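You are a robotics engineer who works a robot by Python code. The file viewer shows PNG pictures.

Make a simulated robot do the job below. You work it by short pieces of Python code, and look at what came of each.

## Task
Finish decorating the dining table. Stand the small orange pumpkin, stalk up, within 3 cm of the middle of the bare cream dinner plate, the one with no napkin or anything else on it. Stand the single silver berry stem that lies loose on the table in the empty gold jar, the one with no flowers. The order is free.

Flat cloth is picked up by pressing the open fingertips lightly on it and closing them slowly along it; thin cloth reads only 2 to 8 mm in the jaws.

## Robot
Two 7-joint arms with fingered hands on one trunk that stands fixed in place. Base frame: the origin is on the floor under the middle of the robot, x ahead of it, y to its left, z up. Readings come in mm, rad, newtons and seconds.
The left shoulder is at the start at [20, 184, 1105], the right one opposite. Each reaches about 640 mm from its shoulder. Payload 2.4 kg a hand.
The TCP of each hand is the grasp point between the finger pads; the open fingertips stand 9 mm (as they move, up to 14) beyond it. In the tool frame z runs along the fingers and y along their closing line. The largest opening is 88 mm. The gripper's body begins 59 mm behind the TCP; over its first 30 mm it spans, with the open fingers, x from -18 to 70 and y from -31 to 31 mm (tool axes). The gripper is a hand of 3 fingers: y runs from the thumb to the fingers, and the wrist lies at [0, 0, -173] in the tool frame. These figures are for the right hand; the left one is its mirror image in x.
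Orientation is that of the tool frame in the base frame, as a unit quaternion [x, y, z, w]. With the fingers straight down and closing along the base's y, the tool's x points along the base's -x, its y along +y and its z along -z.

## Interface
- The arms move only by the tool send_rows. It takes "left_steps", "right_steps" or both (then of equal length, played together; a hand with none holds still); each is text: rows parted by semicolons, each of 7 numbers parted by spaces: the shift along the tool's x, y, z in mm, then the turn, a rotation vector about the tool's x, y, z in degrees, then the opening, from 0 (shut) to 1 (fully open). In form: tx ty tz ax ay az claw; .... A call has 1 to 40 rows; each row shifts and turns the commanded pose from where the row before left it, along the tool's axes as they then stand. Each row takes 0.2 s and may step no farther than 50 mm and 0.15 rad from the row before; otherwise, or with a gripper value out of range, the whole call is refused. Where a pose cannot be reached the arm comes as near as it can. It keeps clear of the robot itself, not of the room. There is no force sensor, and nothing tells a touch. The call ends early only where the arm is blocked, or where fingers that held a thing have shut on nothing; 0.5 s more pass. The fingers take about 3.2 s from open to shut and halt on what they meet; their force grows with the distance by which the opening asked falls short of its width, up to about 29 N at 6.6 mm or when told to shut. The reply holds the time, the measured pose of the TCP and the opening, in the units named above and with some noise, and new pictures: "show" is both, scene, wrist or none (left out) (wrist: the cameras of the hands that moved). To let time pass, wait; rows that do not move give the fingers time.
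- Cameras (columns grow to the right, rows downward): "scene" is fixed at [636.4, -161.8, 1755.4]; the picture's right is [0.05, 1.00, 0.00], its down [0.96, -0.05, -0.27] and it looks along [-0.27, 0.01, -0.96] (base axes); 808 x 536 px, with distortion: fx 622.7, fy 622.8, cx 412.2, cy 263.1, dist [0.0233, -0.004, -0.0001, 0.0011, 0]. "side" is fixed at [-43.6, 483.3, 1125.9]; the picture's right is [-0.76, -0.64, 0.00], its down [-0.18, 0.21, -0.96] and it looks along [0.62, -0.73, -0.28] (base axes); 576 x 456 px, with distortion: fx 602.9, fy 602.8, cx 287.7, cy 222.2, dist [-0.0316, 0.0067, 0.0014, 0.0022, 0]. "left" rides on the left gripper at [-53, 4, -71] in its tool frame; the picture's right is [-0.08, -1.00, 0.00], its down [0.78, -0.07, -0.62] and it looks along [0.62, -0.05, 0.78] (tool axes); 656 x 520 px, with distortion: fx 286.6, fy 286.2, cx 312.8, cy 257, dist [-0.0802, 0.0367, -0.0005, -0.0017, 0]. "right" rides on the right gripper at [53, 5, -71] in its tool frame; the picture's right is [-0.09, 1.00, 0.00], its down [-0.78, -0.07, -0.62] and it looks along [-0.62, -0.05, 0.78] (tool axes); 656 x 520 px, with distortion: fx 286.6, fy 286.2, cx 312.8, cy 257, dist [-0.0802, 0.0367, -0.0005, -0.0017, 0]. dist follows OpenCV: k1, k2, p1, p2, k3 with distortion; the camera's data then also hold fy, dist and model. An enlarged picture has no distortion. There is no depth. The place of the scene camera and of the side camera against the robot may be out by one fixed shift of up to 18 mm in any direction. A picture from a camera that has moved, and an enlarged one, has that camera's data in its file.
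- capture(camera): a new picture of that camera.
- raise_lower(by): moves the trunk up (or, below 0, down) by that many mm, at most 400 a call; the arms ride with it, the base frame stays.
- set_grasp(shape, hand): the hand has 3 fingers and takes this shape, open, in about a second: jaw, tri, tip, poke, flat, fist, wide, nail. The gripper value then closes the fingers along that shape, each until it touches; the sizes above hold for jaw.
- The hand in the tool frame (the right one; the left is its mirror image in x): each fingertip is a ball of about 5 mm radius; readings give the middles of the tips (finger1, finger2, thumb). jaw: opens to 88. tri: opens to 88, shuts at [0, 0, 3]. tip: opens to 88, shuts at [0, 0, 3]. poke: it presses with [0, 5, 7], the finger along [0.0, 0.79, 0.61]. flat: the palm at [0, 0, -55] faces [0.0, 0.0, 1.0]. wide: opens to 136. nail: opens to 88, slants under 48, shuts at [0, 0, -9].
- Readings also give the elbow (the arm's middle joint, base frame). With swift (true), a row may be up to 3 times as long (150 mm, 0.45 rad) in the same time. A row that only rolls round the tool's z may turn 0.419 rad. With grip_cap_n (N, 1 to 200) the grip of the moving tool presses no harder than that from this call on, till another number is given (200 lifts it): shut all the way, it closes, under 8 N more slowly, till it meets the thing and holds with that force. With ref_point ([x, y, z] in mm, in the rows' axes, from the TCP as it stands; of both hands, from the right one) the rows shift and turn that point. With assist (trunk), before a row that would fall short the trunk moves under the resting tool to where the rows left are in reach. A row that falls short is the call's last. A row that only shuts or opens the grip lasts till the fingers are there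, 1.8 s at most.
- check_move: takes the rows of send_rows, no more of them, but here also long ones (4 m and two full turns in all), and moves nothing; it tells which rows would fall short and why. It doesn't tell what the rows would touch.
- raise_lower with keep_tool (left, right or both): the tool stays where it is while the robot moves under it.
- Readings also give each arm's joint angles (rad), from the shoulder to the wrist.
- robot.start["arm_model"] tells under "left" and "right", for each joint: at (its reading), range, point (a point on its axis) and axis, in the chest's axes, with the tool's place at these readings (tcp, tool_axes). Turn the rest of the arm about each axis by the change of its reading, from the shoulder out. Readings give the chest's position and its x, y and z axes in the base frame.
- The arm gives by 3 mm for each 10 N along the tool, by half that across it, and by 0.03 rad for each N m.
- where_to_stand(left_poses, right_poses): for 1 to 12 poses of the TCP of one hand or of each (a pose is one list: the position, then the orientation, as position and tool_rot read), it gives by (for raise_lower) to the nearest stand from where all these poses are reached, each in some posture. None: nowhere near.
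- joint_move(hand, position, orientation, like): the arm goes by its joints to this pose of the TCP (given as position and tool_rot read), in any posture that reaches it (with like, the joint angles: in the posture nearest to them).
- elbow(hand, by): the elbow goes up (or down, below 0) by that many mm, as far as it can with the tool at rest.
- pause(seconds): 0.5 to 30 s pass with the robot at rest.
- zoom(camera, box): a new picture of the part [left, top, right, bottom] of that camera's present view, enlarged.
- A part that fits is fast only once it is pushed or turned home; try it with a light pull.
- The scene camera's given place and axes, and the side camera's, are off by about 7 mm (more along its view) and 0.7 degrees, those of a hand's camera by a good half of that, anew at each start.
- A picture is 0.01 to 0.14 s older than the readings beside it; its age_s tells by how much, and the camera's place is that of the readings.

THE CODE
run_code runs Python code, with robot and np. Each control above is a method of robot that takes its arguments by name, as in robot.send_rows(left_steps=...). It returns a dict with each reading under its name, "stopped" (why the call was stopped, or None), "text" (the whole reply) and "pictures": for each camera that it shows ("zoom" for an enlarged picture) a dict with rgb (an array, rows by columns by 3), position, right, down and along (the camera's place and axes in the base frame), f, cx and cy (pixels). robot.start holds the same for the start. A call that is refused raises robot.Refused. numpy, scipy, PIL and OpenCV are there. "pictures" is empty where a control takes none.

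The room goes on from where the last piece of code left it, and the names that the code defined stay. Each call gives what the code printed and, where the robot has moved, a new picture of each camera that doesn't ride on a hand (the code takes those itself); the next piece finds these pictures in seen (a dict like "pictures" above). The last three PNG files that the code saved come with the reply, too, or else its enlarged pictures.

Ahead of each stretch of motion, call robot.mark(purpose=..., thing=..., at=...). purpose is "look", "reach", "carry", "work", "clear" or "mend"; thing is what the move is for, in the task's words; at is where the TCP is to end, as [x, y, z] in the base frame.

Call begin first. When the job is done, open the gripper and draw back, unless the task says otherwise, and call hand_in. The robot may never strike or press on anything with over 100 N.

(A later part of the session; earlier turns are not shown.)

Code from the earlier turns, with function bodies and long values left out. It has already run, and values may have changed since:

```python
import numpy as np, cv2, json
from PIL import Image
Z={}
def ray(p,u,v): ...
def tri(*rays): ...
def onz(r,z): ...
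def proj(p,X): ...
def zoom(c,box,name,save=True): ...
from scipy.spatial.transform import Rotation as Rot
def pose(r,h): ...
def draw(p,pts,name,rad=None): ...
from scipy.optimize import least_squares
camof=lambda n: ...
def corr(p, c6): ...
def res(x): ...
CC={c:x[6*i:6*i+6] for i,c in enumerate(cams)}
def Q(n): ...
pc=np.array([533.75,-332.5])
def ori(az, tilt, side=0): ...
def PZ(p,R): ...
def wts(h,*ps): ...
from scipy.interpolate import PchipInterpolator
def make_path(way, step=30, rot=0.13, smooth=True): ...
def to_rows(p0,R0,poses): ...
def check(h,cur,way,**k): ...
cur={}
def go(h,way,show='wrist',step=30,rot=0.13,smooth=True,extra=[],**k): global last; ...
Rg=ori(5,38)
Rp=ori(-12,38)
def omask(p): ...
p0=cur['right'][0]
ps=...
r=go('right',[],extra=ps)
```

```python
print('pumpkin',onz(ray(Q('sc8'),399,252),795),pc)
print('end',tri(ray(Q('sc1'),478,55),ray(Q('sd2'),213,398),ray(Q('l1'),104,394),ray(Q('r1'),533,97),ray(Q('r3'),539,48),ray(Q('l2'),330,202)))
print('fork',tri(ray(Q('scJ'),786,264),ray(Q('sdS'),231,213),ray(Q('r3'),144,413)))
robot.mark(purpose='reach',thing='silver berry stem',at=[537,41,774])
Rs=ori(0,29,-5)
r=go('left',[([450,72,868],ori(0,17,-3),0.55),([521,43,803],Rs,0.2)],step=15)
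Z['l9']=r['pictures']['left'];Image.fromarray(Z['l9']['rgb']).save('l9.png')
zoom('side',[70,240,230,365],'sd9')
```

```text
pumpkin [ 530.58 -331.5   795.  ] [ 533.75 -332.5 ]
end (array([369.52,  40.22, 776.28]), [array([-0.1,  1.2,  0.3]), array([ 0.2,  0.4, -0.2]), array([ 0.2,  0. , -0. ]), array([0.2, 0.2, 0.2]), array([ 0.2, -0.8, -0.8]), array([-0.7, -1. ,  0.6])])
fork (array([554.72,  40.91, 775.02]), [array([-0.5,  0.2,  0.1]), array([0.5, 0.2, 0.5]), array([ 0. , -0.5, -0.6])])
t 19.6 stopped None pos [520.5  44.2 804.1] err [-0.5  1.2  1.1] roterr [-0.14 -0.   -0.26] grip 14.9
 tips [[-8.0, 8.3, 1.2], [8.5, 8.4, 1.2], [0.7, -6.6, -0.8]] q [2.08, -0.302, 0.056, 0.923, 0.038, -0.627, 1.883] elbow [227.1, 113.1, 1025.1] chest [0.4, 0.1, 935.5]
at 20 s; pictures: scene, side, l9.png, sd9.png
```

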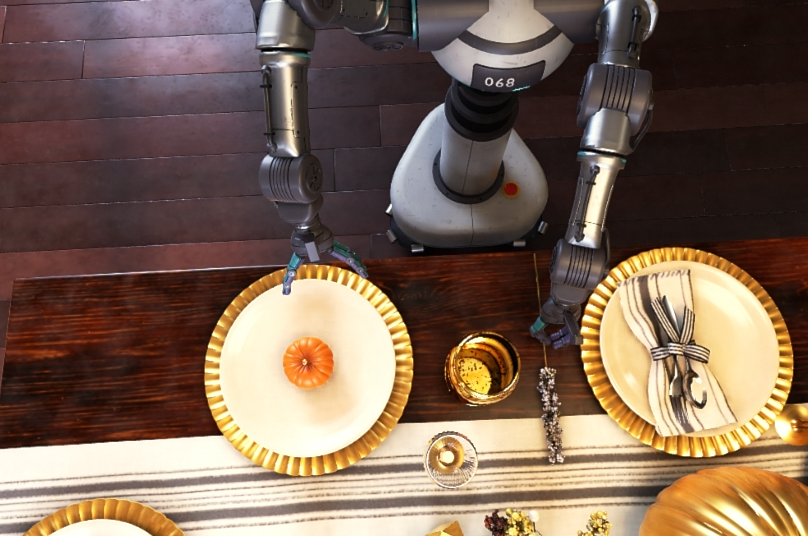

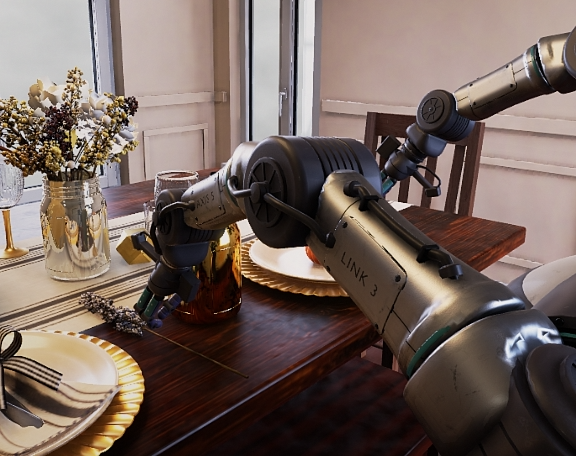

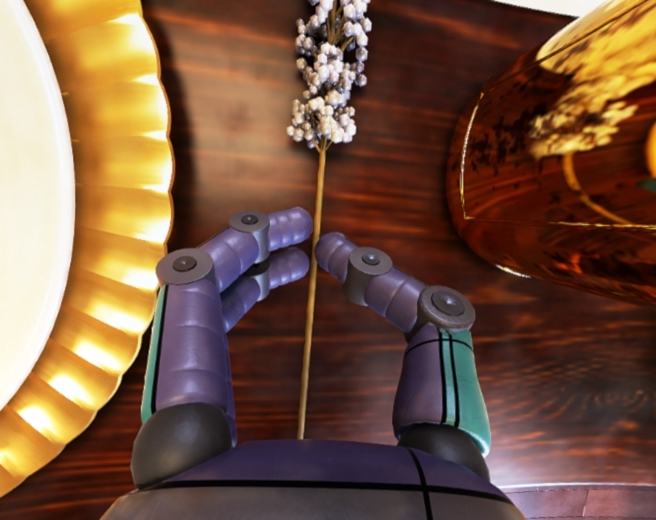

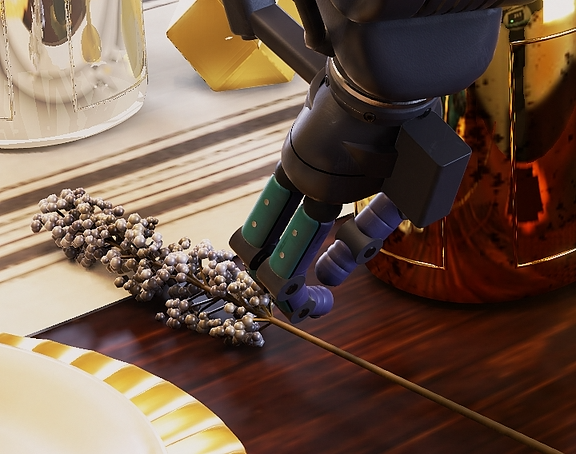

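```python
zoom('left',[215,0,435,175],'l10',False)
ax=lambda x:np.array([x,40.9-(x-554.7)*0.012,775.0-(x-554.7)*0.007])
draw(Q('l10'),[ax(x) for x in range(545,620,10)],'l10')
zoom('side',[70,275,166,351],'sd10',False)
draw(Q('sd10'),[ax(x) for x in range(545,710,10)],'sd10')
zoom('scene',[480,355,615,445],'sc10',False)
draw(Q('sc10'),[ax(x) for x in range(545,670,10)],'sc10')
print(tri(ray(Q('scJ'),786,264),ray(Q('sdS'),231,213),ray(Q('r3'),144,413),ray(Q('l9'),322.5,150)))
```

```text
(array([554.85,  40.45, 775.12]), [array([-0.6,  0.7,  0.2]), array([0.6, 0.5, 0.3]), array([-0.2, -0. , -0.7]), array([ 0.2, -1.2,  0.2])])
at 20 s; pictures: l10.png, sd10.png, sc10.png
```

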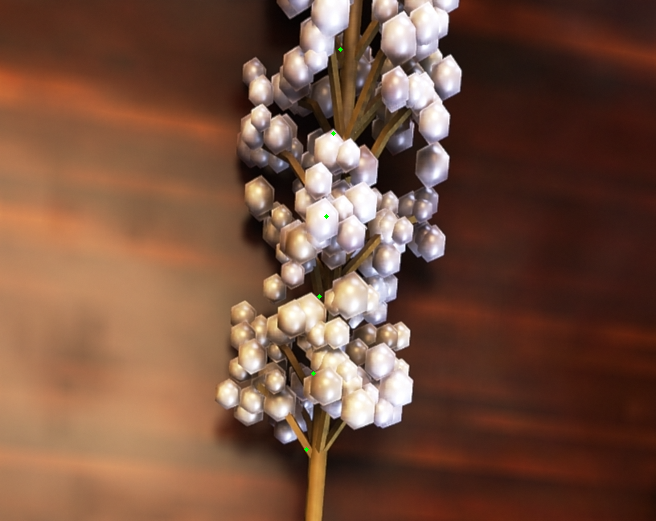

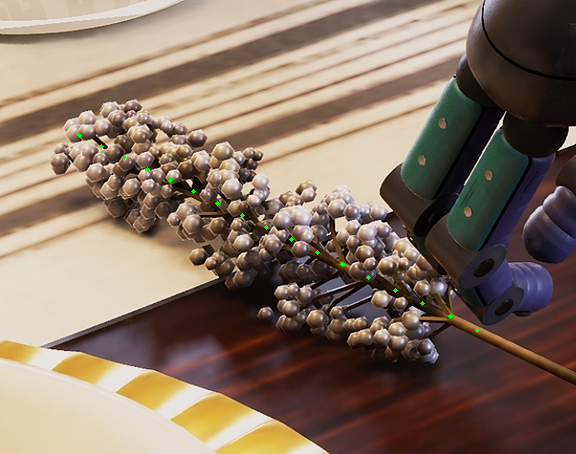

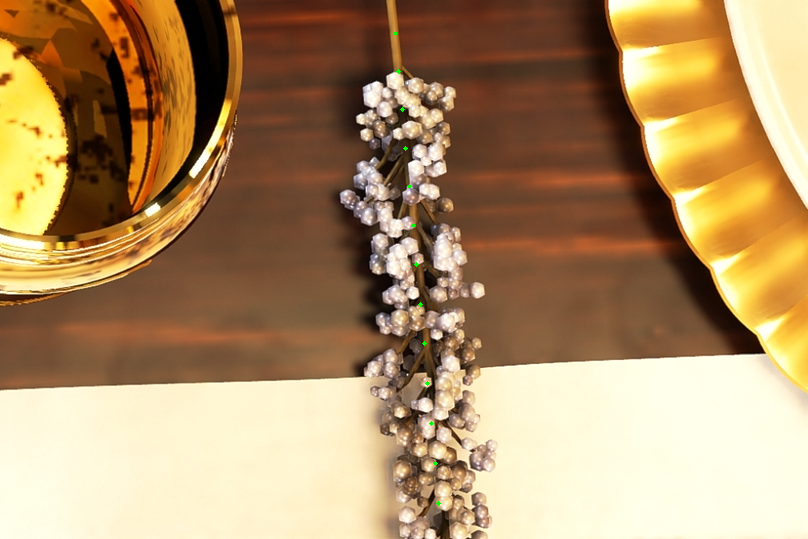

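```python
robot.mark(purpose='reach',thing='silver berry stem',at=[573,40,777])
Rs=ori(0,44,-4)
gs=np.array([573,39.5,777.0])
# dry run of all that follows
way=[([553,40.5,802],Rs,.5),(gs,Rs,.5),([555,45,850],Rs,1),([520,50,1040],ori(-15,95,-2),1),([520,10,1145],ori(-22,128),1),([540,-60,1152],ori(-25,134),1),([523,-52,970],ori(-25,139),1),([460,-22,950],ori(-25,125),1)]
n,c=check('left',cur['left'],way,step=40,rot=0.15);print(n,c['text'])
```

```text
23 every row is in reach
left fingertips at the last pose, as now bent (base frame): [[460.0, -11.0, 958.0], [468.0, -15.0, 945.0], [456.0, -27.0, 951.0]]
at 20 s; pictures: scene, side
```

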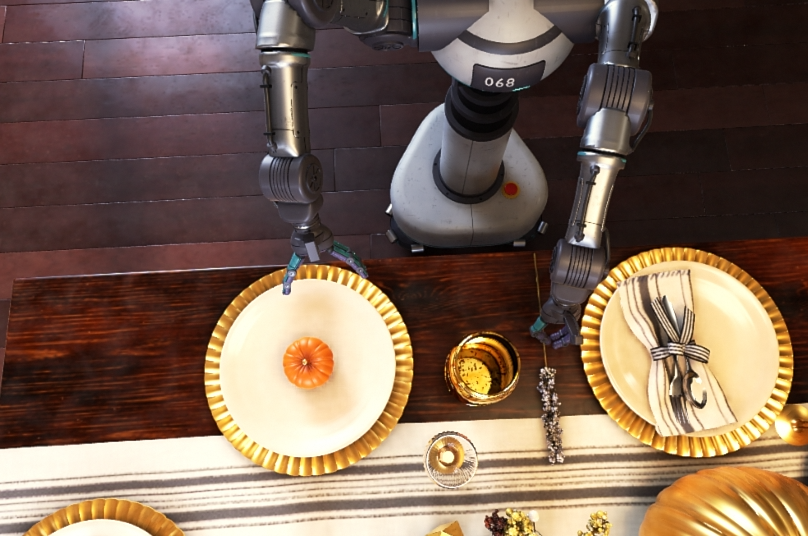

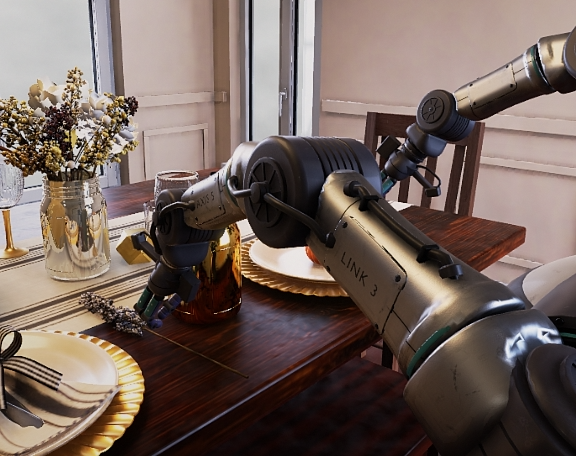

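```python
r=go('left',[([537,42,806],ori(0,36,-4.5),.45),([557,40,801],Rs,.52),(gs,Rs,.52)],step=7)
Z['l11']=r['pictures']['left'];Image.fromarray(Z['l11']['rgb']).save('l11.png')
zoom('side',[70,260,200,363],'sd11')
p,R=pose(r,'left');print(p+R.apply(r['left_fingertips']))
```

```text
t 22.2 stopped None pos [571.8  41.3 777.3] err [-1.2  1.8  0.3] roterr [-0.13  0.16 -0.19] grip 44.6
 tips [[-7.5, 27.8, 2.0], [8.6, 28.5, 3.0], [0.0, -27.8, 3.4]] q [1.808, -0.363, -0.15, 0.627, 0.002, -0.433, 2.007] elbow [245.7, 104.1, 961.1] chest [0.4, 0.1, 935.5]
[[578.68  69.28 779.04]
 [567.76  69.15 767.15]
 [574.07  13.39 776.86]]
at 22 s; pictures: scene, side, l11.png, sd11.png
```

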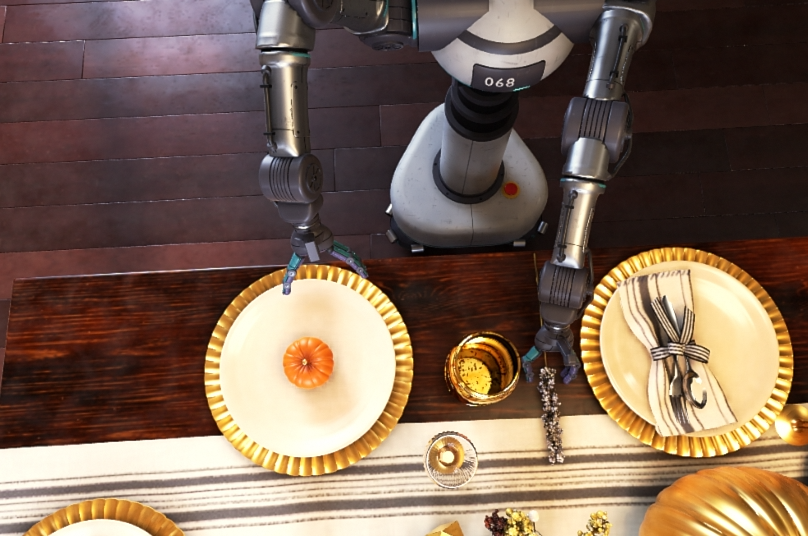

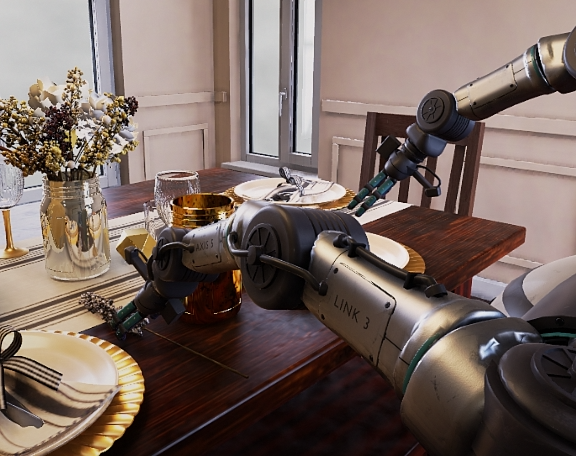

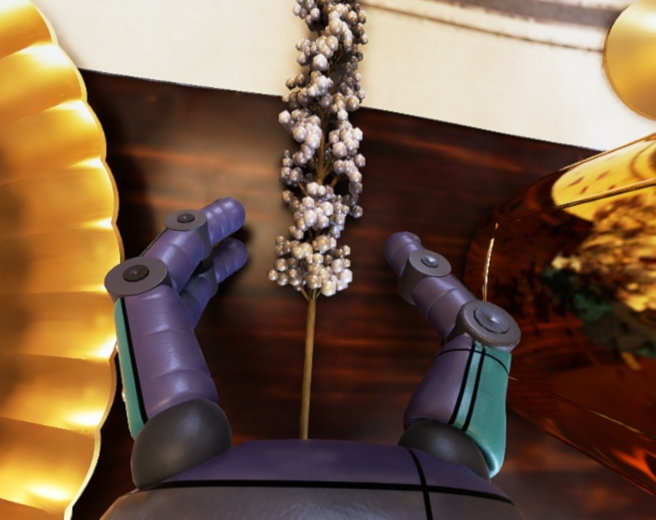

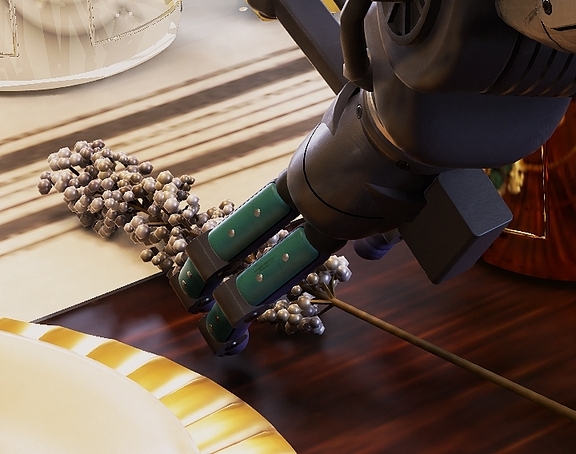

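```python
r=go('left',[],extra=[(gs,Rs,0.0)],grip_cap_n=8)
Z['l12']=r['pictures']['left'];Image.fromarray(Z['l12']['rgb']).save('l12.png')
zoom('side',[65,250,265,400],'sd12')
p,R=pose(r,'left');print(p+R.apply(r['left_fingertips']))
```

```text
t 23.8 stopped None pos [571.9  41.4 777.4] err [-1.1  1.9  0.4] roterr [-0.07  0.16 -0.04] grip 22.8
 tips [[-9.0, 15.9, 3.3], [7.7, 17.0, 4.1], [0.0, -15.6, 1.8]] q [1.808, -0.363, -0.15, 0.627, 0.002, -0.431, 2.007] elbow [245.7, 104.1, 961.1] chest [0.4, 0.1, 935.5]
[[580.69  57.53 780.12]
 [569.19  57.77 767.93]
 [573.14  25.75 777.21]]
at 24 s; pictures: scene, side, l12.png, sd12.png
```

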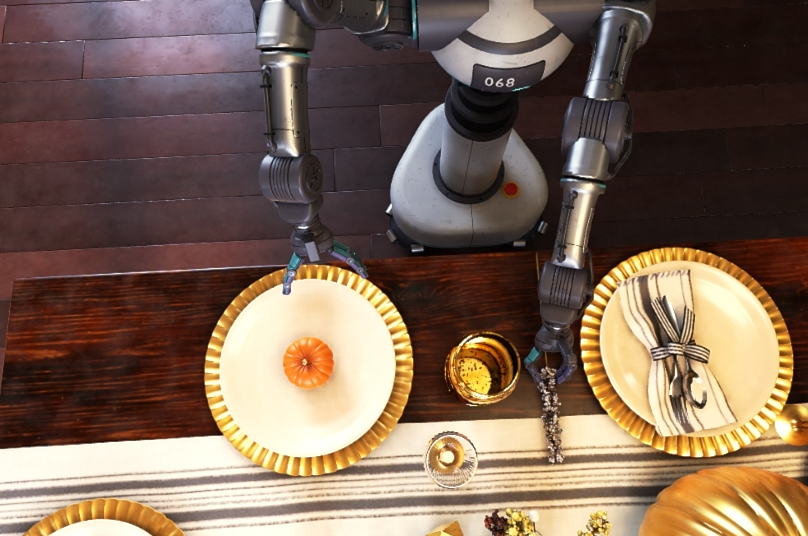

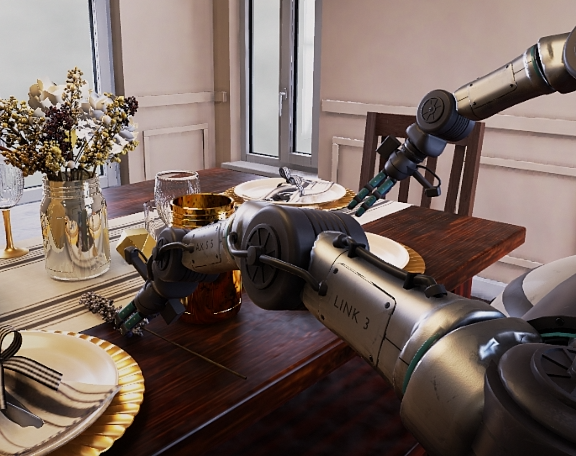

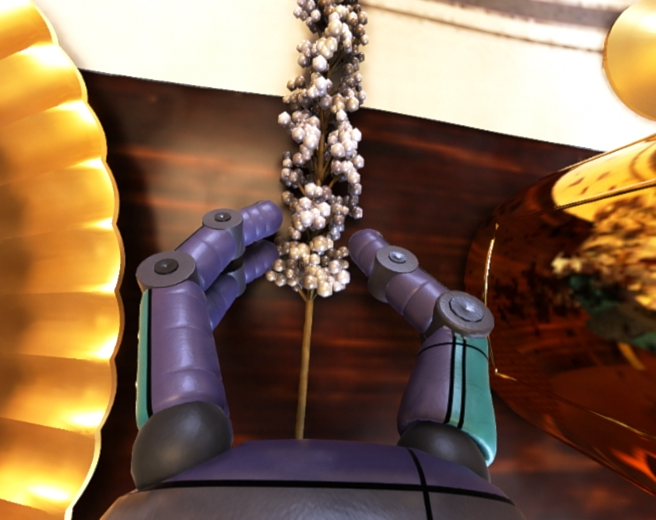

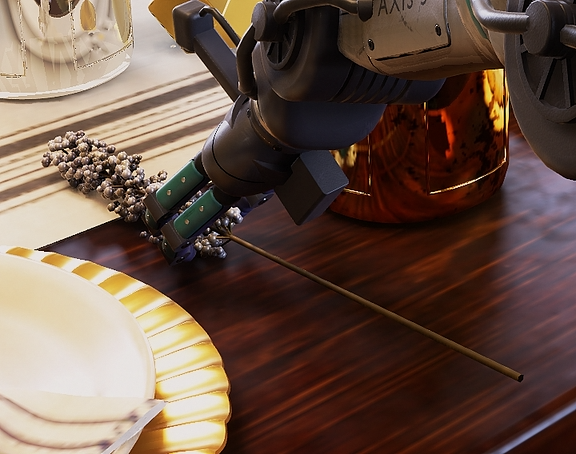

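```python
robot.mark(purpose='carry',thing='silver berry stem',at=[525,-53,972])
r=go('left',[([571,40,792],Rs,0),([556,50,850],ori(0,50,-4),0)],step=14)
Z['l13']=r['pictures']['left'];Image.fromarray(Z['l13']['rgb']).save('l13.png')
zoom('side',[50,190,290,380],'sd13')
zoom('scene',[400,235,740,462],'sc13')
```

```text
t 25.4 stopped None pos [555.4  50.9 849.8] err [-0.6  0.9 -0.2] roterr [-0.   -0.21 -0.09] grip 22.9
 tips [[-9.0, 15.9, 3.3], [8.3, 16.6, 2.5], [0.0, -15.6, 1.8]] q [2.176, -0.387, -0.07, 1.072, 0.045, -0.232, 1.972] elbow [219.8, 93.1, 1037.7] chest [0.3, -0.0, 935.5]
at 25 s; pictures: scene, side, l13.png, sd13.png, sc13.png
```

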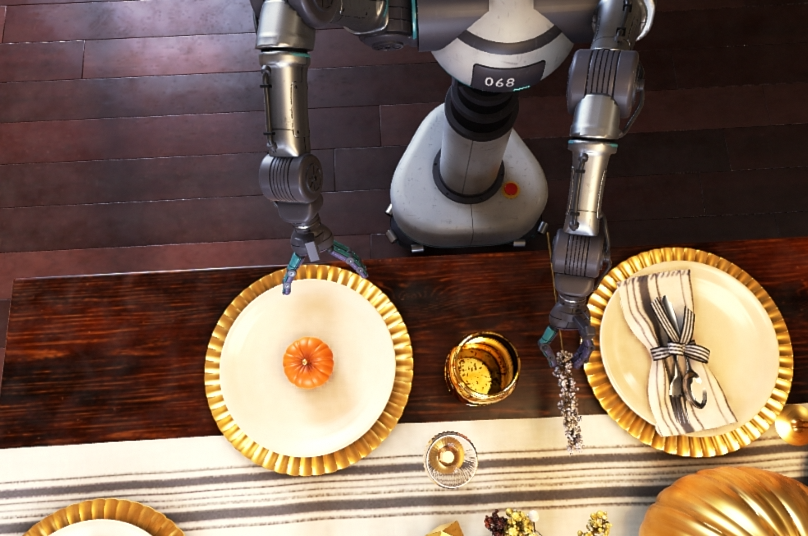

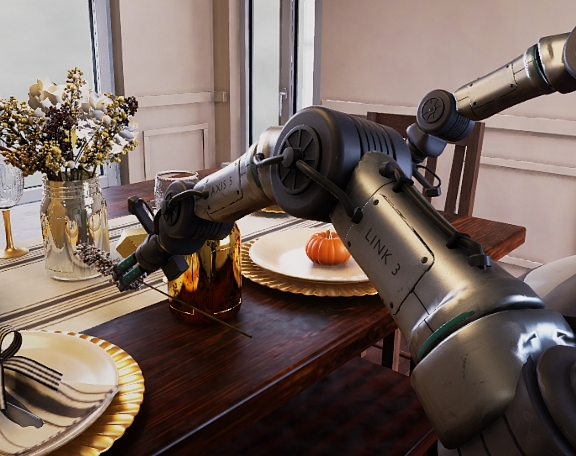

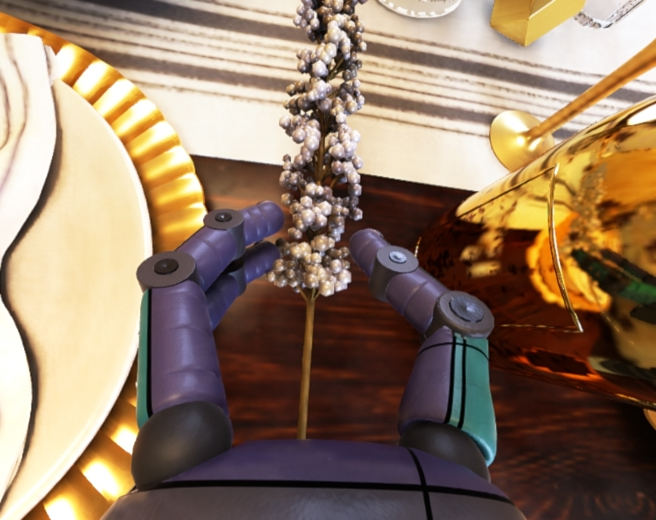

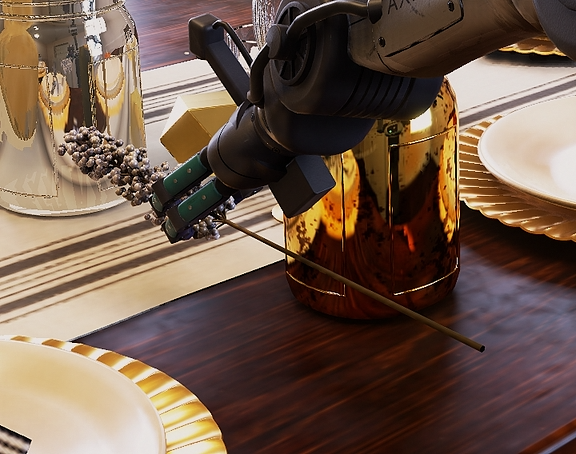

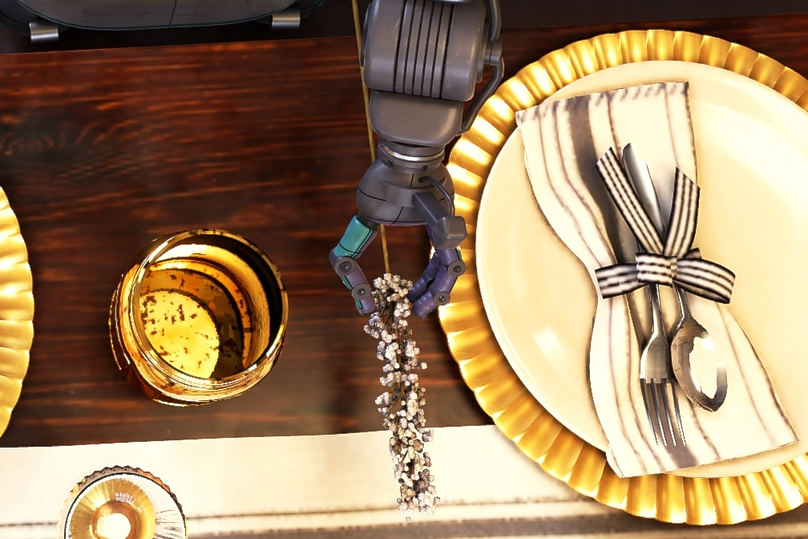

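```python
p,R=pose(last,'left')
zoom('scene',[500,205,635,295],'sc14')
e,_=tri(ray(Q('sd13'),482,348),ray(corr(seen['scene'],CC['scene']),547.5,232.5));print(e,_)
f,_=tri(ray(Q('sd13'),226,221),ray(Q('sc13'),387.5,273),ray(Q('l13'),310,300));print(f,_)
eT=R.inv().apply(e-p);fT=R.inv().apply(f-p);print('tool',eT,fT,np.linalg.norm(eT-fT))
# block overlay
B=np.array([[x,y,z] for x in (16,43) for y in (-8,8) for z in (-69,-101)],float)
q=Q('sd11');pp,RR=np.array([571.8,41.3,777.3]),Rs
draw(q,pp+RR.apply(B),'blk')
```

```text
[353.05  52.1  836.71] [array([ 0.2,  0.2, -0. ]), array([-0.2, -0.2,  0. ])]
[538.25  51.22 846.84] [array([-0.2, -0.1, -0.1]), array([-0.4,  0.2,  0.1]), array([ 0.6, -0.1,  0. ])]
tool [ 139.48    1.75 -147.17] [ 13.22   0.5  -11.3 ] 185.48081464039558
at 25 s; pictures: sc14.png, blk.png
```

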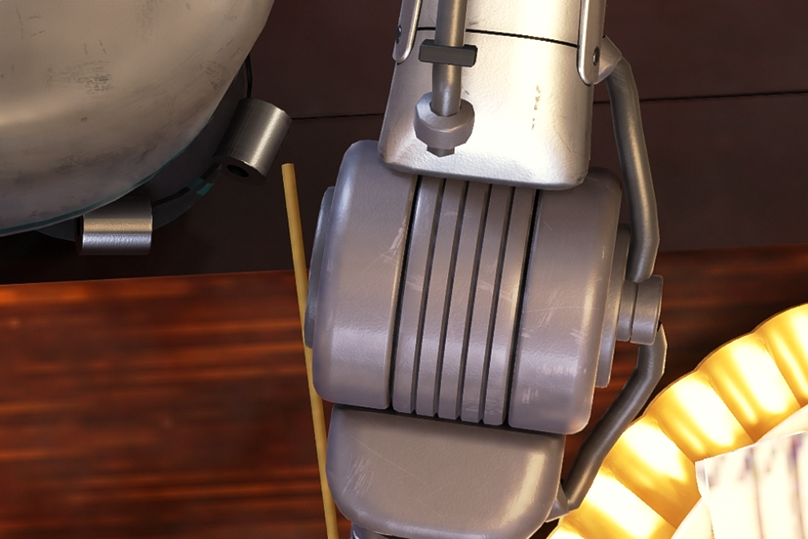

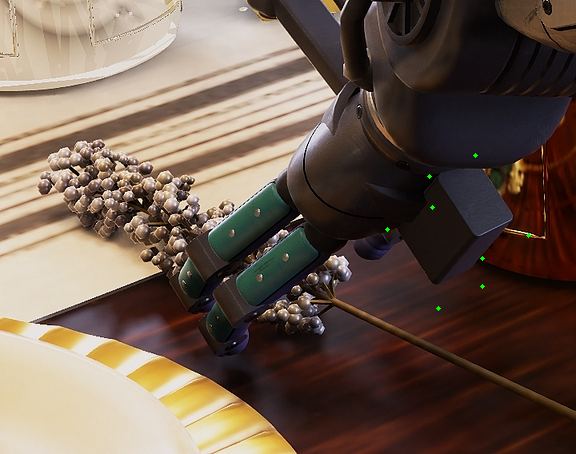

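```python
J=np.array([558.9,-69.1]);az=-25
hd=np.array([np.cos(np.radians(az)),np.sin(np.radians(az))])
def stem_pose(r_end,z_end,lean,az=az):
    # cut end r_end from the jar's axis toward the hand; top leaning toward the hand
    hd=np.array([np.cos(np.radians(az)),np.sin(np.radians(az))])
    uT=(fT-eT)/np.linalg.norm(fT-eT)
    u=np.r_[-hd*np.sin(np.radians(lean)),np.cos(np.radians(lean))]
    R=ori(az,137+lean);v=R.apply(uT);w=np.cross(v,u)
    R=Rot.from_rotvec(w/np.linalg.norm(w)*np.arcsin(np.linalg.norm(w)))*R
    return np.r_[J-hd*r_end,z_end]-R.apply(eT),R,0
def wd(ps): return round(float(np.linalg.norm(ps[0]-ps[1].apply([0,0,173])-[20.1,184.4,935.7])),1)
top=stem_pose(23,946,5)
way=[([545,52,960],ori(-5,82,-3),0),([525,45,1075],ori(-13,115,-1),0),([515,10,1142],ori(-21,136),0),top]
ins=[stem_pose(27,880,4),stem_pose(29,810,3),stem_pose(29,766,3)]
print(top[0],[wd(w) for w in way+ins])
n,c=check('left',cur['left'],way+ins,step=40,rot=0.15);print(n,c['text'])
if 'every row is in reach' in c['text']:
    r=go('left',way,step=22,rot=0.085)
    Z['l15']=r['pictures']['left'];Image.fromarray(Z['l15']['rgb']).save('l15.png')
    zoom('scene',[390,215,680,410],'sc15')
    zoom('right',[456,240,656,400],'r15')
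```

```text
[ 520.08  -51.42 1147.82] [376.0, 373.2, 412.8, 452.9, 443.8, 446.4, 454.0]
17 left hand would fall short: row 5, 6, 7, 8, 9, 10, 11, 12, 13, 14, 15, 16, 17 (row 5: joint 5, 7 at its end (1 is at the shoulder); short by 17.0 mm and 0.105 rad; another posture of the arm reaches the last pose; with assist the robot looks for a place from which the rows are in reach)
left fingertips at the last pose, as now bent (base frame): [[523.0, -35.0, 977.0], [535.0, -39.0, 966.0], [515.0, -66.0, 971.0]]
at 25 s; pictures: scene, side
```

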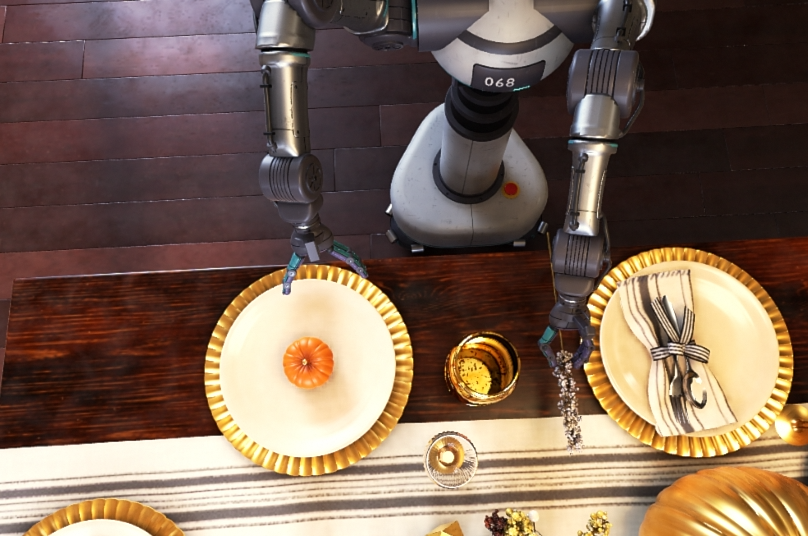

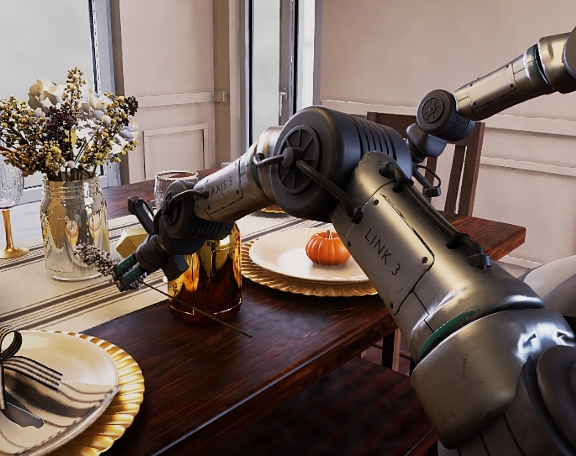

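```python
M=robot.start['arm_model']['left'];chest=np.array(last['chest position'])
def fk(q):
    R=Rot.identity();t=np.zeros(3);out=[]
    for i in range(7):
        a=np.array(M['axis'][i]);a/=np.linalg.norm(a);p=np.array(M['point'][i])
        out.append(R.apply(p)+t+chest)
        Ri=Rot.from_rotvec(a*(q[i]-M['at'][i]));ti=p-Ri.apply(p)
        t=R.apply(ti)+t;R=R*Ri
    return R.apply(M['tcp'])+t+chest,R*Rot.from_matrix(np.array(M['tool_axes']).T),out
q0=np.array(last['left_joint angles']);p_,R_,o=fk(q0);print(p_,np.degrees((R_*R.inv()).as_rotvec()),o[3])
lo,hi=np.array(M['range']).T
def ik(p,R,qs,w=1.0):
    f=lambda q:(lambda a:np.r_[a[0]-p,200*(a[1]*R.inv()).as_rotvec(),w*(q-qs)])(fk(q))
    s=least_squares(f,np.clip(qs,lo+1e-4,hi-1e-4),bounds=(lo,hi));return s.x,np.linalg.norm(s.fun[:6])
q=np.array([2.1,-0.38,0,0.7,0,1.0,1.9]);qs=[]
for w_ in [way[2],top]+ins:
    q,e_=ik(np.array(w_[0],float),w_[1],q);qs.append(q);print(q,round(e_,1),fk(q)[2][3],fk(q)[2][5])
for t in np.linspace(0,1,9):
    q=q0+(qs[0]-q0)*t;p_,R_,o=fk(q);zz=R_.apply([0,0,1])
    print(t,p_,'az',round(np.degrees(np.arctan2(zz[1],zz[0]))),'tilt',round(np.degrees(np.arccos(-zz[2]))),'end',p_+R_.apply(eT),q[4:])
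```

```text
[555.17  50.9  851.59] [-0.07  0.16  0.01] [ 217.62   95.75 1040.66]
[ 2.37 -0.39 -0.    1.17  0.14  1.2   1.78] 0.0 [ 192.64   94.37 1077.19] [ 402.77   53.08 1017.46]
[ 2.09 -0.4   0.18  0.65  0.04  1.08  1.58] 0.0 [ 222.05   86.48 1022.4 ] [ 423.35   -7.25 1011.22]
[ 2.02 -0.4   0.19  0.8   0.    1.28  1.56] 0.0 [ 227.66   86.19 1007.55] [420.79  -6.06 947.4 ]
[ 1.83 -0.4   0.19  0.76 -0.06  1.4   1.54] 0.0 [237.59  86.39 967.03] [420.06  -5.72 879.57]
[ 1.65 -0.4   0.17  0.62 -0.12  1.42  1.52] 0.0 [239.86  86.83 927.2 ] [420.06  -5.71 835.57]
0.0 [555.17  50.9  851.59] az -3 tilt 50 end [352.79  52.06 839.05] [ 0.04 -0.23  1.97]
0.125 [570.19  39.29 884.71] az -7 tilt 61 end [373.62  49.31 835.98] [ 0.06 -0.05  1.95]
0.25 [579.84  29.1  921.02] az -10 tilt 71 end [395.97  45.28 837.09] [0.07 0.13 1.92]
0.375 [583.7   20.67 959.44] az -12 tilt 82 end [419.01  40.24 842.77] [0.08 0.31 1.9 ]
0.5 [581.51  14.23 998.8 ] az -14 tilt 93 end [441.87  34.54 853.18] [0.09 0.49 1.87]
0.625 [ 573.26    9.93 1037.9 ] az -16 tilt 104 end [463.64  28.54 868.34] [0.11 0.66 1.85]
0.75 [ 559.13    7.84 1075.55] az -17 tilt 114 end [483.43  22.59 888.02] [0.12 0.84 1.83]
0.875 [ 539.52    7.9  1110.6 ] az -19 tilt 125 end [500.42  17.07 911.85] [0.13 1.02 1.8 ]
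1.0 [ 515.01   10.   1142.  ] az -21 tilt 136 end [513.87  12.31 939.24] [0.14 1.2  1.78]
at 25 s; pictures: none, as the robot has not moved
```

```python
print('flowers',[onz(ray(Q('scF'),*uv),z) for uv,z in [((400,482),1000),((187,480),1020),((266,482),1000)]])
qm=np.array([2.46,-0.36,-0.06,1.42,0.07,0.62,1.92])
fq=PchipInterpolator([0,.5,1],np.array([q0,qm,qs[0]]))
off=cur['left'][0]-fk(q0)[0]
way2=[]
for t in np.linspace(0,1,9)[1:]:
    p_,R_,o=fk(fq(t));p_=p_+off*(1-t);way2.append((p_,R_,0))
    print(p_,'end',p_+R_.apply(eT),'tip',p_-R_.apply(eT)*133/203,'elbow',o[3])
way2.append(top)
n,c=check('left',cur['left'],way2+ins,step=24,rot=0.09);print(n,c['text'])
```

```text
flowers [array([ 740.36,   37.  , 1000.  ]), array([ 730.28,  -88.05, 1020.  ]), array([ 736.29,  -40.3 , 1000.  ])]
[562.74  61.42 894.95] end [366.94  63.87 842.26] tip [691.01  59.82 929.48] elbow [ 205.64   98.34 1062.43]
[563.52  67.58 941.15] end [382.19  72.65 850.54] tip [ 682.33   64.26 1000.51] elbow [ 193.94  100.18 1079.16]
[560.36  68.3  983.72] end [399.9   76.69 860.02] tip [ 665.49   62.8  1064.76] elbow [ 185.13  101.25 1089.8 ]
[ 556.11   63.5  1018.09] end [420.39  75.24 867.9 ] tip [ 645.03   55.81 1116.5 ] elbow [ 181.71  101.54 1093.54]
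[ 550.44   53.84 1049.33] end [443.26  67.98 877.78] tip [ 620.66   44.58 1161.73] elbow [ 181.8   101.   1093.16]
[ 541.11   40.77 1082.87] end [467.43  55.04 894.5 ] tip [ 589.39   31.42 1206.28] elbow [ 182.93   99.6  1091.23]
[ 528.87   25.61 1114.93] end [491.49  36.35 915.92] tip [ 553.35   18.57 1245.32] elbow [ 186.26   97.38 1086.42]
[ 515.01   10.   1142.  ] end [513.87  12.31 939.24] tip [ 515.75    8.49 1274.84] elbow [ 192.64   94.37 1077.19]
28 every row is in reach
left fingertips at the last pose, as now bent (base frame): [[523.0, -34.0, 977.0], [535.0, -39.0, 967.0], [515.0, -66.0, 971.0]]
at 25 s; pictures: scene, side
```

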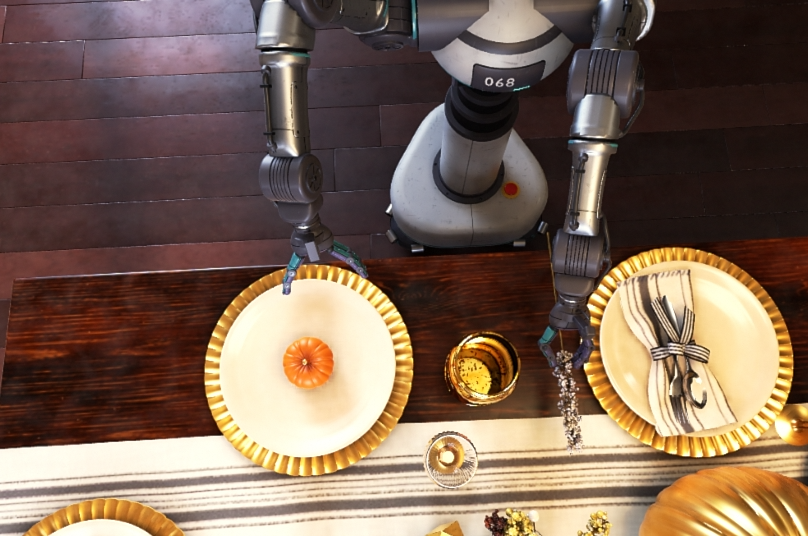

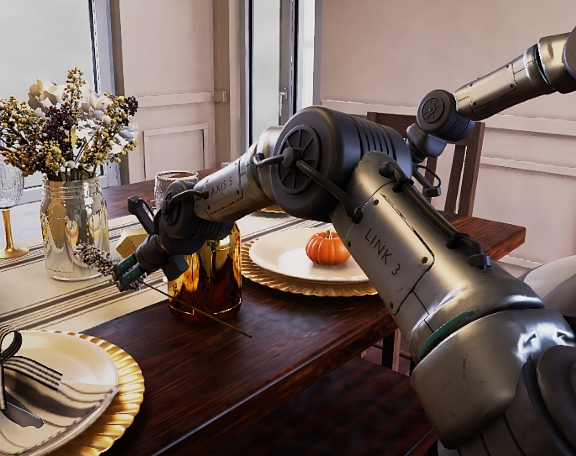

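```python
r=go('left',way2,step=24,rot=0.09)
if r:
    Z['l15']=r['pictures']['left'];Image.fromarray(Z['l15']['rgb']).save('l15.png')
    zoom('scene',[390,215,680,410],'sc15')
    zoom('right',[456,240,656,400],'r15')
```

```text
t 30.0 stopped None pos [ 520.1  -48.6 1148.1] err [0.02 2.82 0.28] roterr [-0.26 -0.06  0.1 ] grip 22.9
 tips [[-9.0, 15.9, 3.3], [8.3, 16.6, 2.5], [0.0, -15.6, 1.8]] q [2.066, -0.316, 0.449, 0.646, -0.183, 1.072, 1.471] elbow [227.6, 99.2, 1020.1] chest [0.4, 0.1, 935.7]
at 30 s; pictures: scene, side, l15.png, sc15.png, r15.png
```

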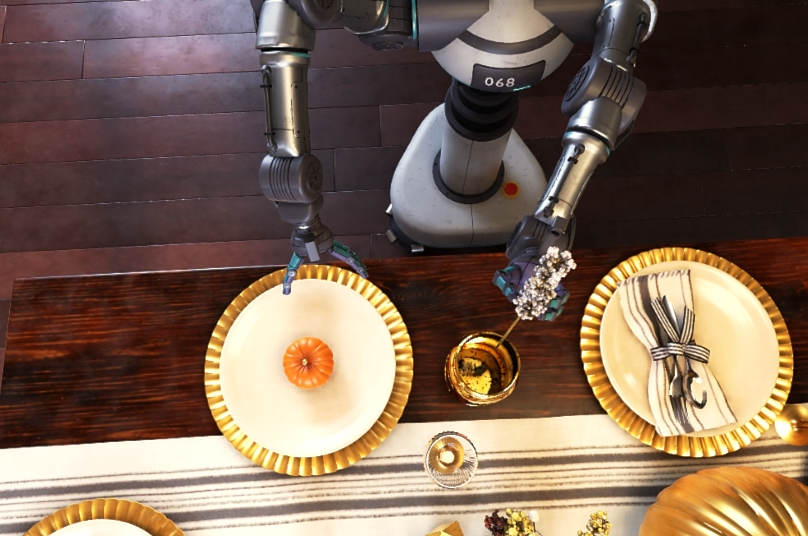

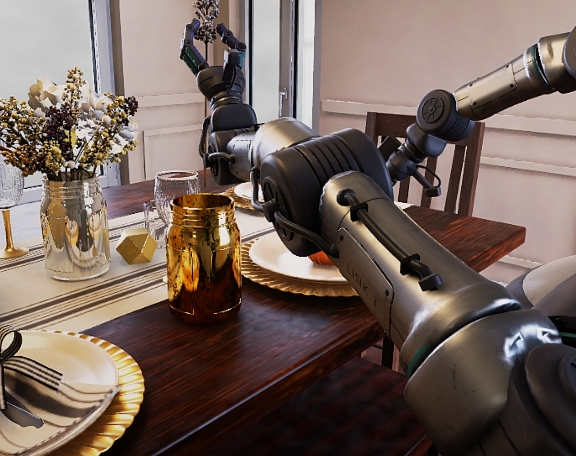

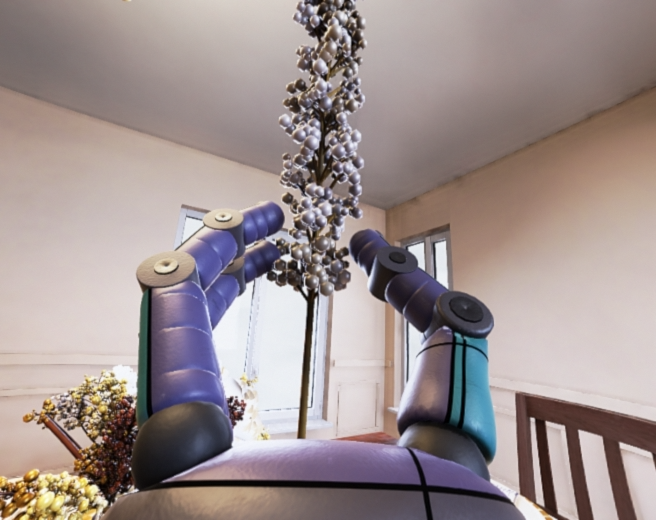

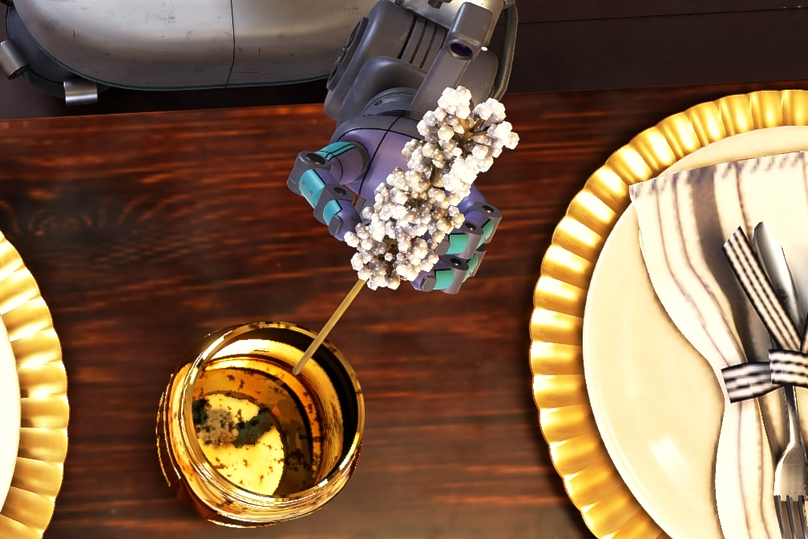

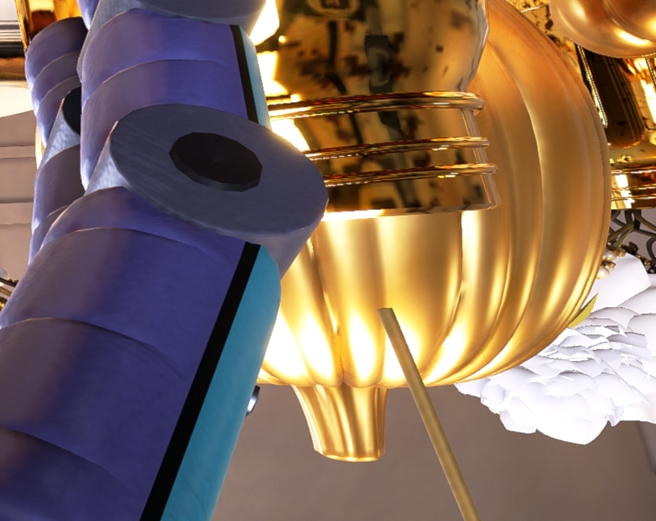

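```python
p,R=pose(last,'left')
zoom('side',[150,140,260,227],'sd15')
e,_=tri(ray(Q('sc15'),295,373),ray(Q('r15'),385,309));print(e,_,'pred',p+R.apply(eT))
zoom('right',[456,340,656,520],'r16',False)
draw(Q('r16'),list(p+R.apply(B))+[p+R.apply(eT+(fT-eT)*t) for t in np.linspace(0,1,10)],'r16')
draw(Q('r15'),[[J[0]+43.5*np.cos(t),J[1]+43.5*np.sin(t),925] for t in np.linspace(0,6.28,24)],'r15b')
```

```text
[543.82 -61.02 948.31] [array([ 0.1, -0.1, -0. ]), array([-0.1,  0.1,  0. ])] pred [538.29 -57.46 946.34]
at 30 s; pictures: sd15.png, r16.png, r15b.png
```

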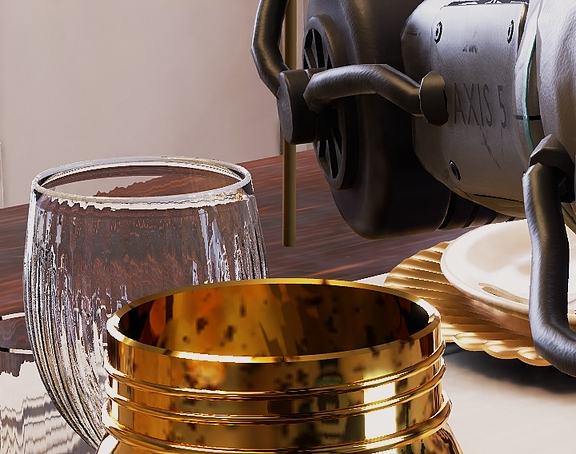

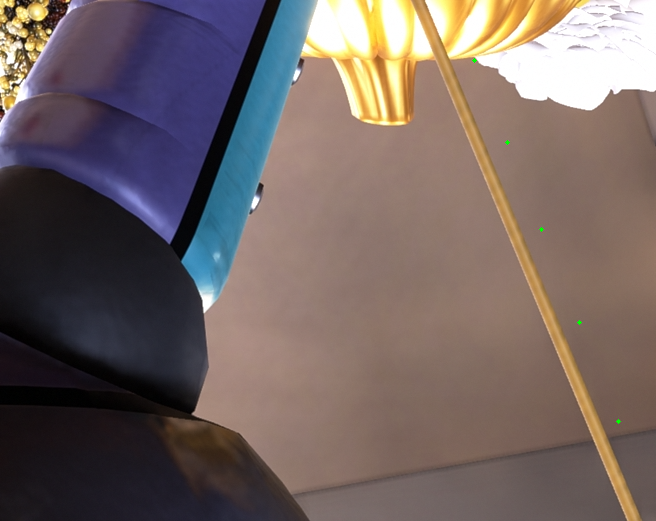

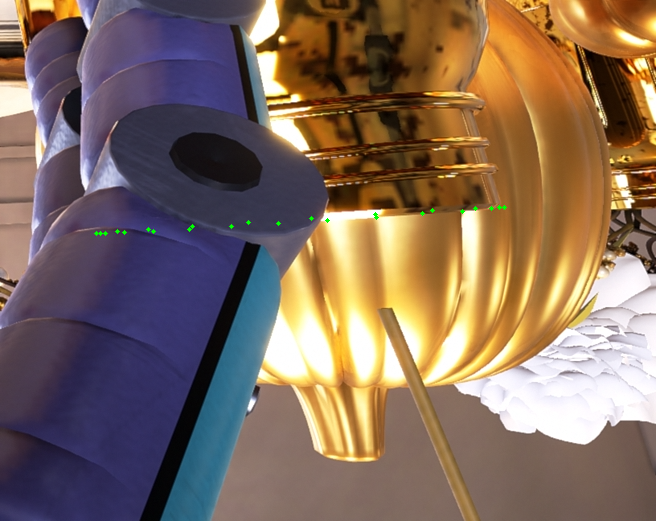

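```python
e,_=tri(ray(Q('sc15'),295,373),ray(Q('r15'),385,309),ray(Q('sd15'),289,246));print(e,_)
eT=R.inv().apply(e-p);eT*=202.3/np.linalg.norm(eT);print(eT)
bias=np.array([0.3,-1.8,0])
def sp(*a):
    s=stem_pose(*a);return (s[0]+bias,s[1],0)
ins=[sp(22,885,3.5),sp(27,818,3),sp(27,766,3)]
print([wd(w) for w in ins])
r=go('left',ins[:2],step=14)
if r:
    p,R=pose(r,'left')
    zoom('scene',[415,280,595,410],'sc17')
    zoom('right',[486,255,656,390],'r17',False)
    draw(Q('r17'),list(p+R.apply(B))+[p+R.apply(eT+(fT-eT)*t) for t in np.linspace(0,1,10)],'r17')
    zoom('side',[130,100,300,235],'sd17')
```

```text
[543.84 -61.02 948.39] [array([ 0.1, -0.1, -0. ]), array([-0.1,  0.1, -0.1]), array([0. , 0. , 0.1])]
[ 143.97    0.84 -142.11]
[446.7, 444.0, 452.2]
t 32.4 stopped None pos [ 523.8  -54.1 1020.3] err [0.1  0.76 0.35] roterr [-0.2   0.07 -0.  ] grip 22.5
 tips [[-9.0, 15.9, 3.3], [8.3, 16.6, 2.5], [0.0, -15.6, 1.8]] q [1.85, -0.291, 0.464, 0.812, -0.293, 1.335, 1.412] elbow [245.2, 102.5, 976.3] chest [0.4, 0.1, 935.6]
at 32 s; pictures: scene, side, sc17.png, r17.png, sd17.png
```

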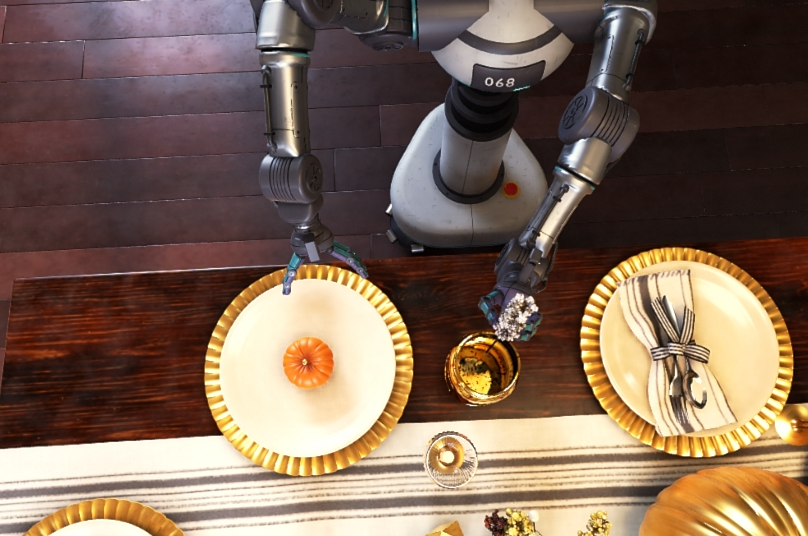

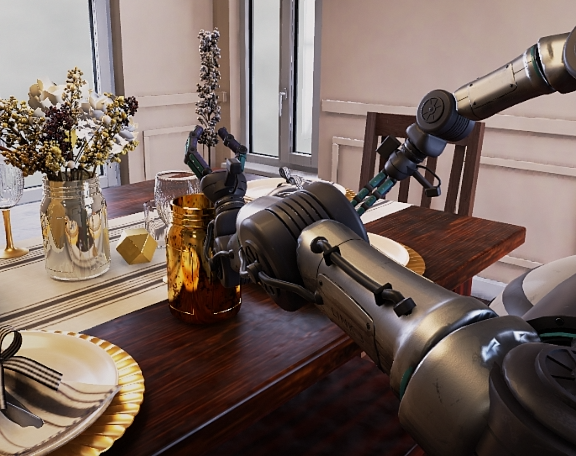

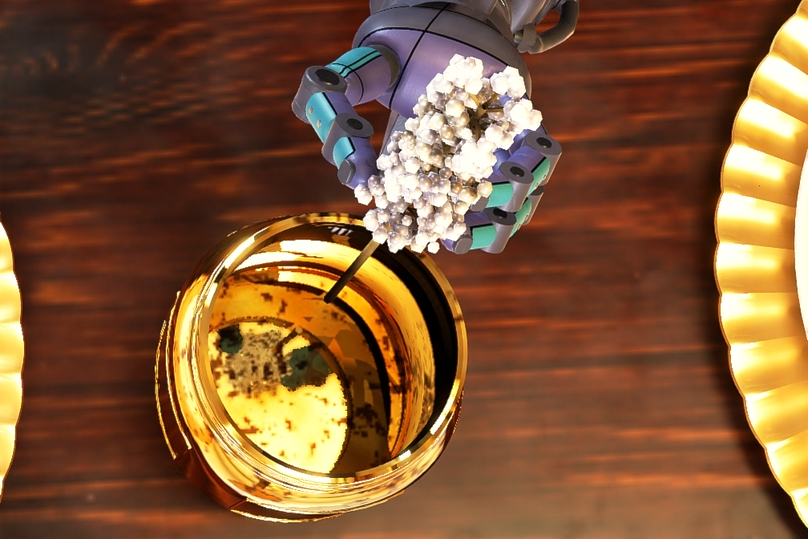

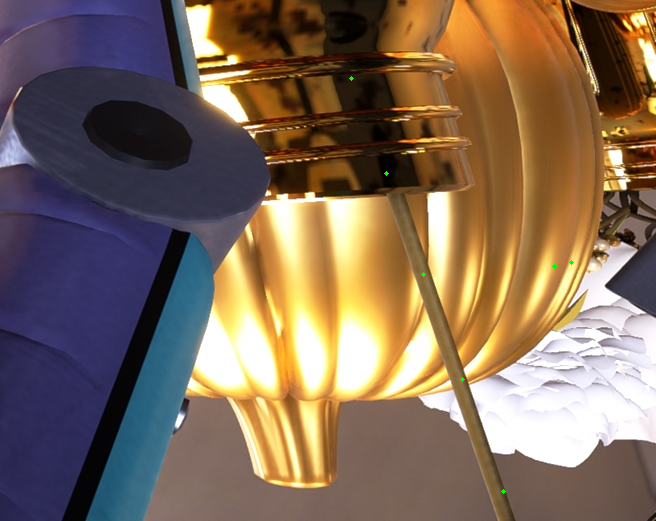

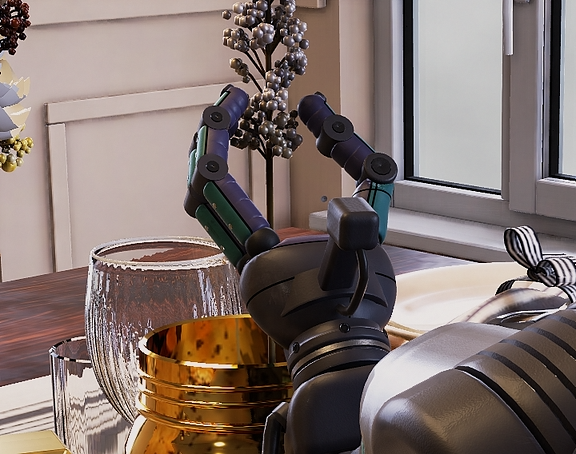

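```python
Z['l17']=robot.capture(camera='left')['pictures']['left']
r=go('left',[],extra=[sp(27-k*0.35,z,3+k*0.2) for k,z in enumerate([806,794,784,777,772,769,766.5])])
def shift(a,b,box=(285,110,355,290)):
    g=lambda p:cv2.cvtColor(p['rgb'],cv2.COLOR_RGB2GRAY)[box[1]:box[3],box[0]:box[2]].astype(np.float32)
    return cv2.phaseCorrelate(g(a),g(b))
if r:
    p,R=pose(r,'left');print('end',p+R.apply(eT))
    Z['l18']=r['pictures']['left'];print(shift(Z['l17'],Z['l18']))
    zoom('scene',[415,290,595,420],'sc18')
    zoom('right',[486,215,656,350],'r18',False)
    draw(Q('r18'),[p+R.apply(eT+(fT-eT)*t) for t in np.linspace(0,1,10)],'r18')
    Image.fromarray(Z['l18']['rgb']).save('l18.png')
```

```text
t 34.1 stopped None pos [521.5 -53.6 968.9] err [-0.28  0.36  0.75] roterr [0.24 0.17 0.06] grip 22.5
 tips [[-9.0, 15.9, 3.3], [8.3, 16.6, 2.5], [0.0, -15.6, 1.8]] q [1.665, -0.319, 0.412, 0.681, -0.342, 1.4, 1.429] elbow [247.4, 97.5, 931.9] chest [0.4, 0.1, 935.6]
end [535.78 -59.14 767.18]
((-0.011172731080833387, -0.1809315871758912), 0.9914742839189223)
at 34 s; pictures: scene, side, sc18.png, r18.png, l18.png
```

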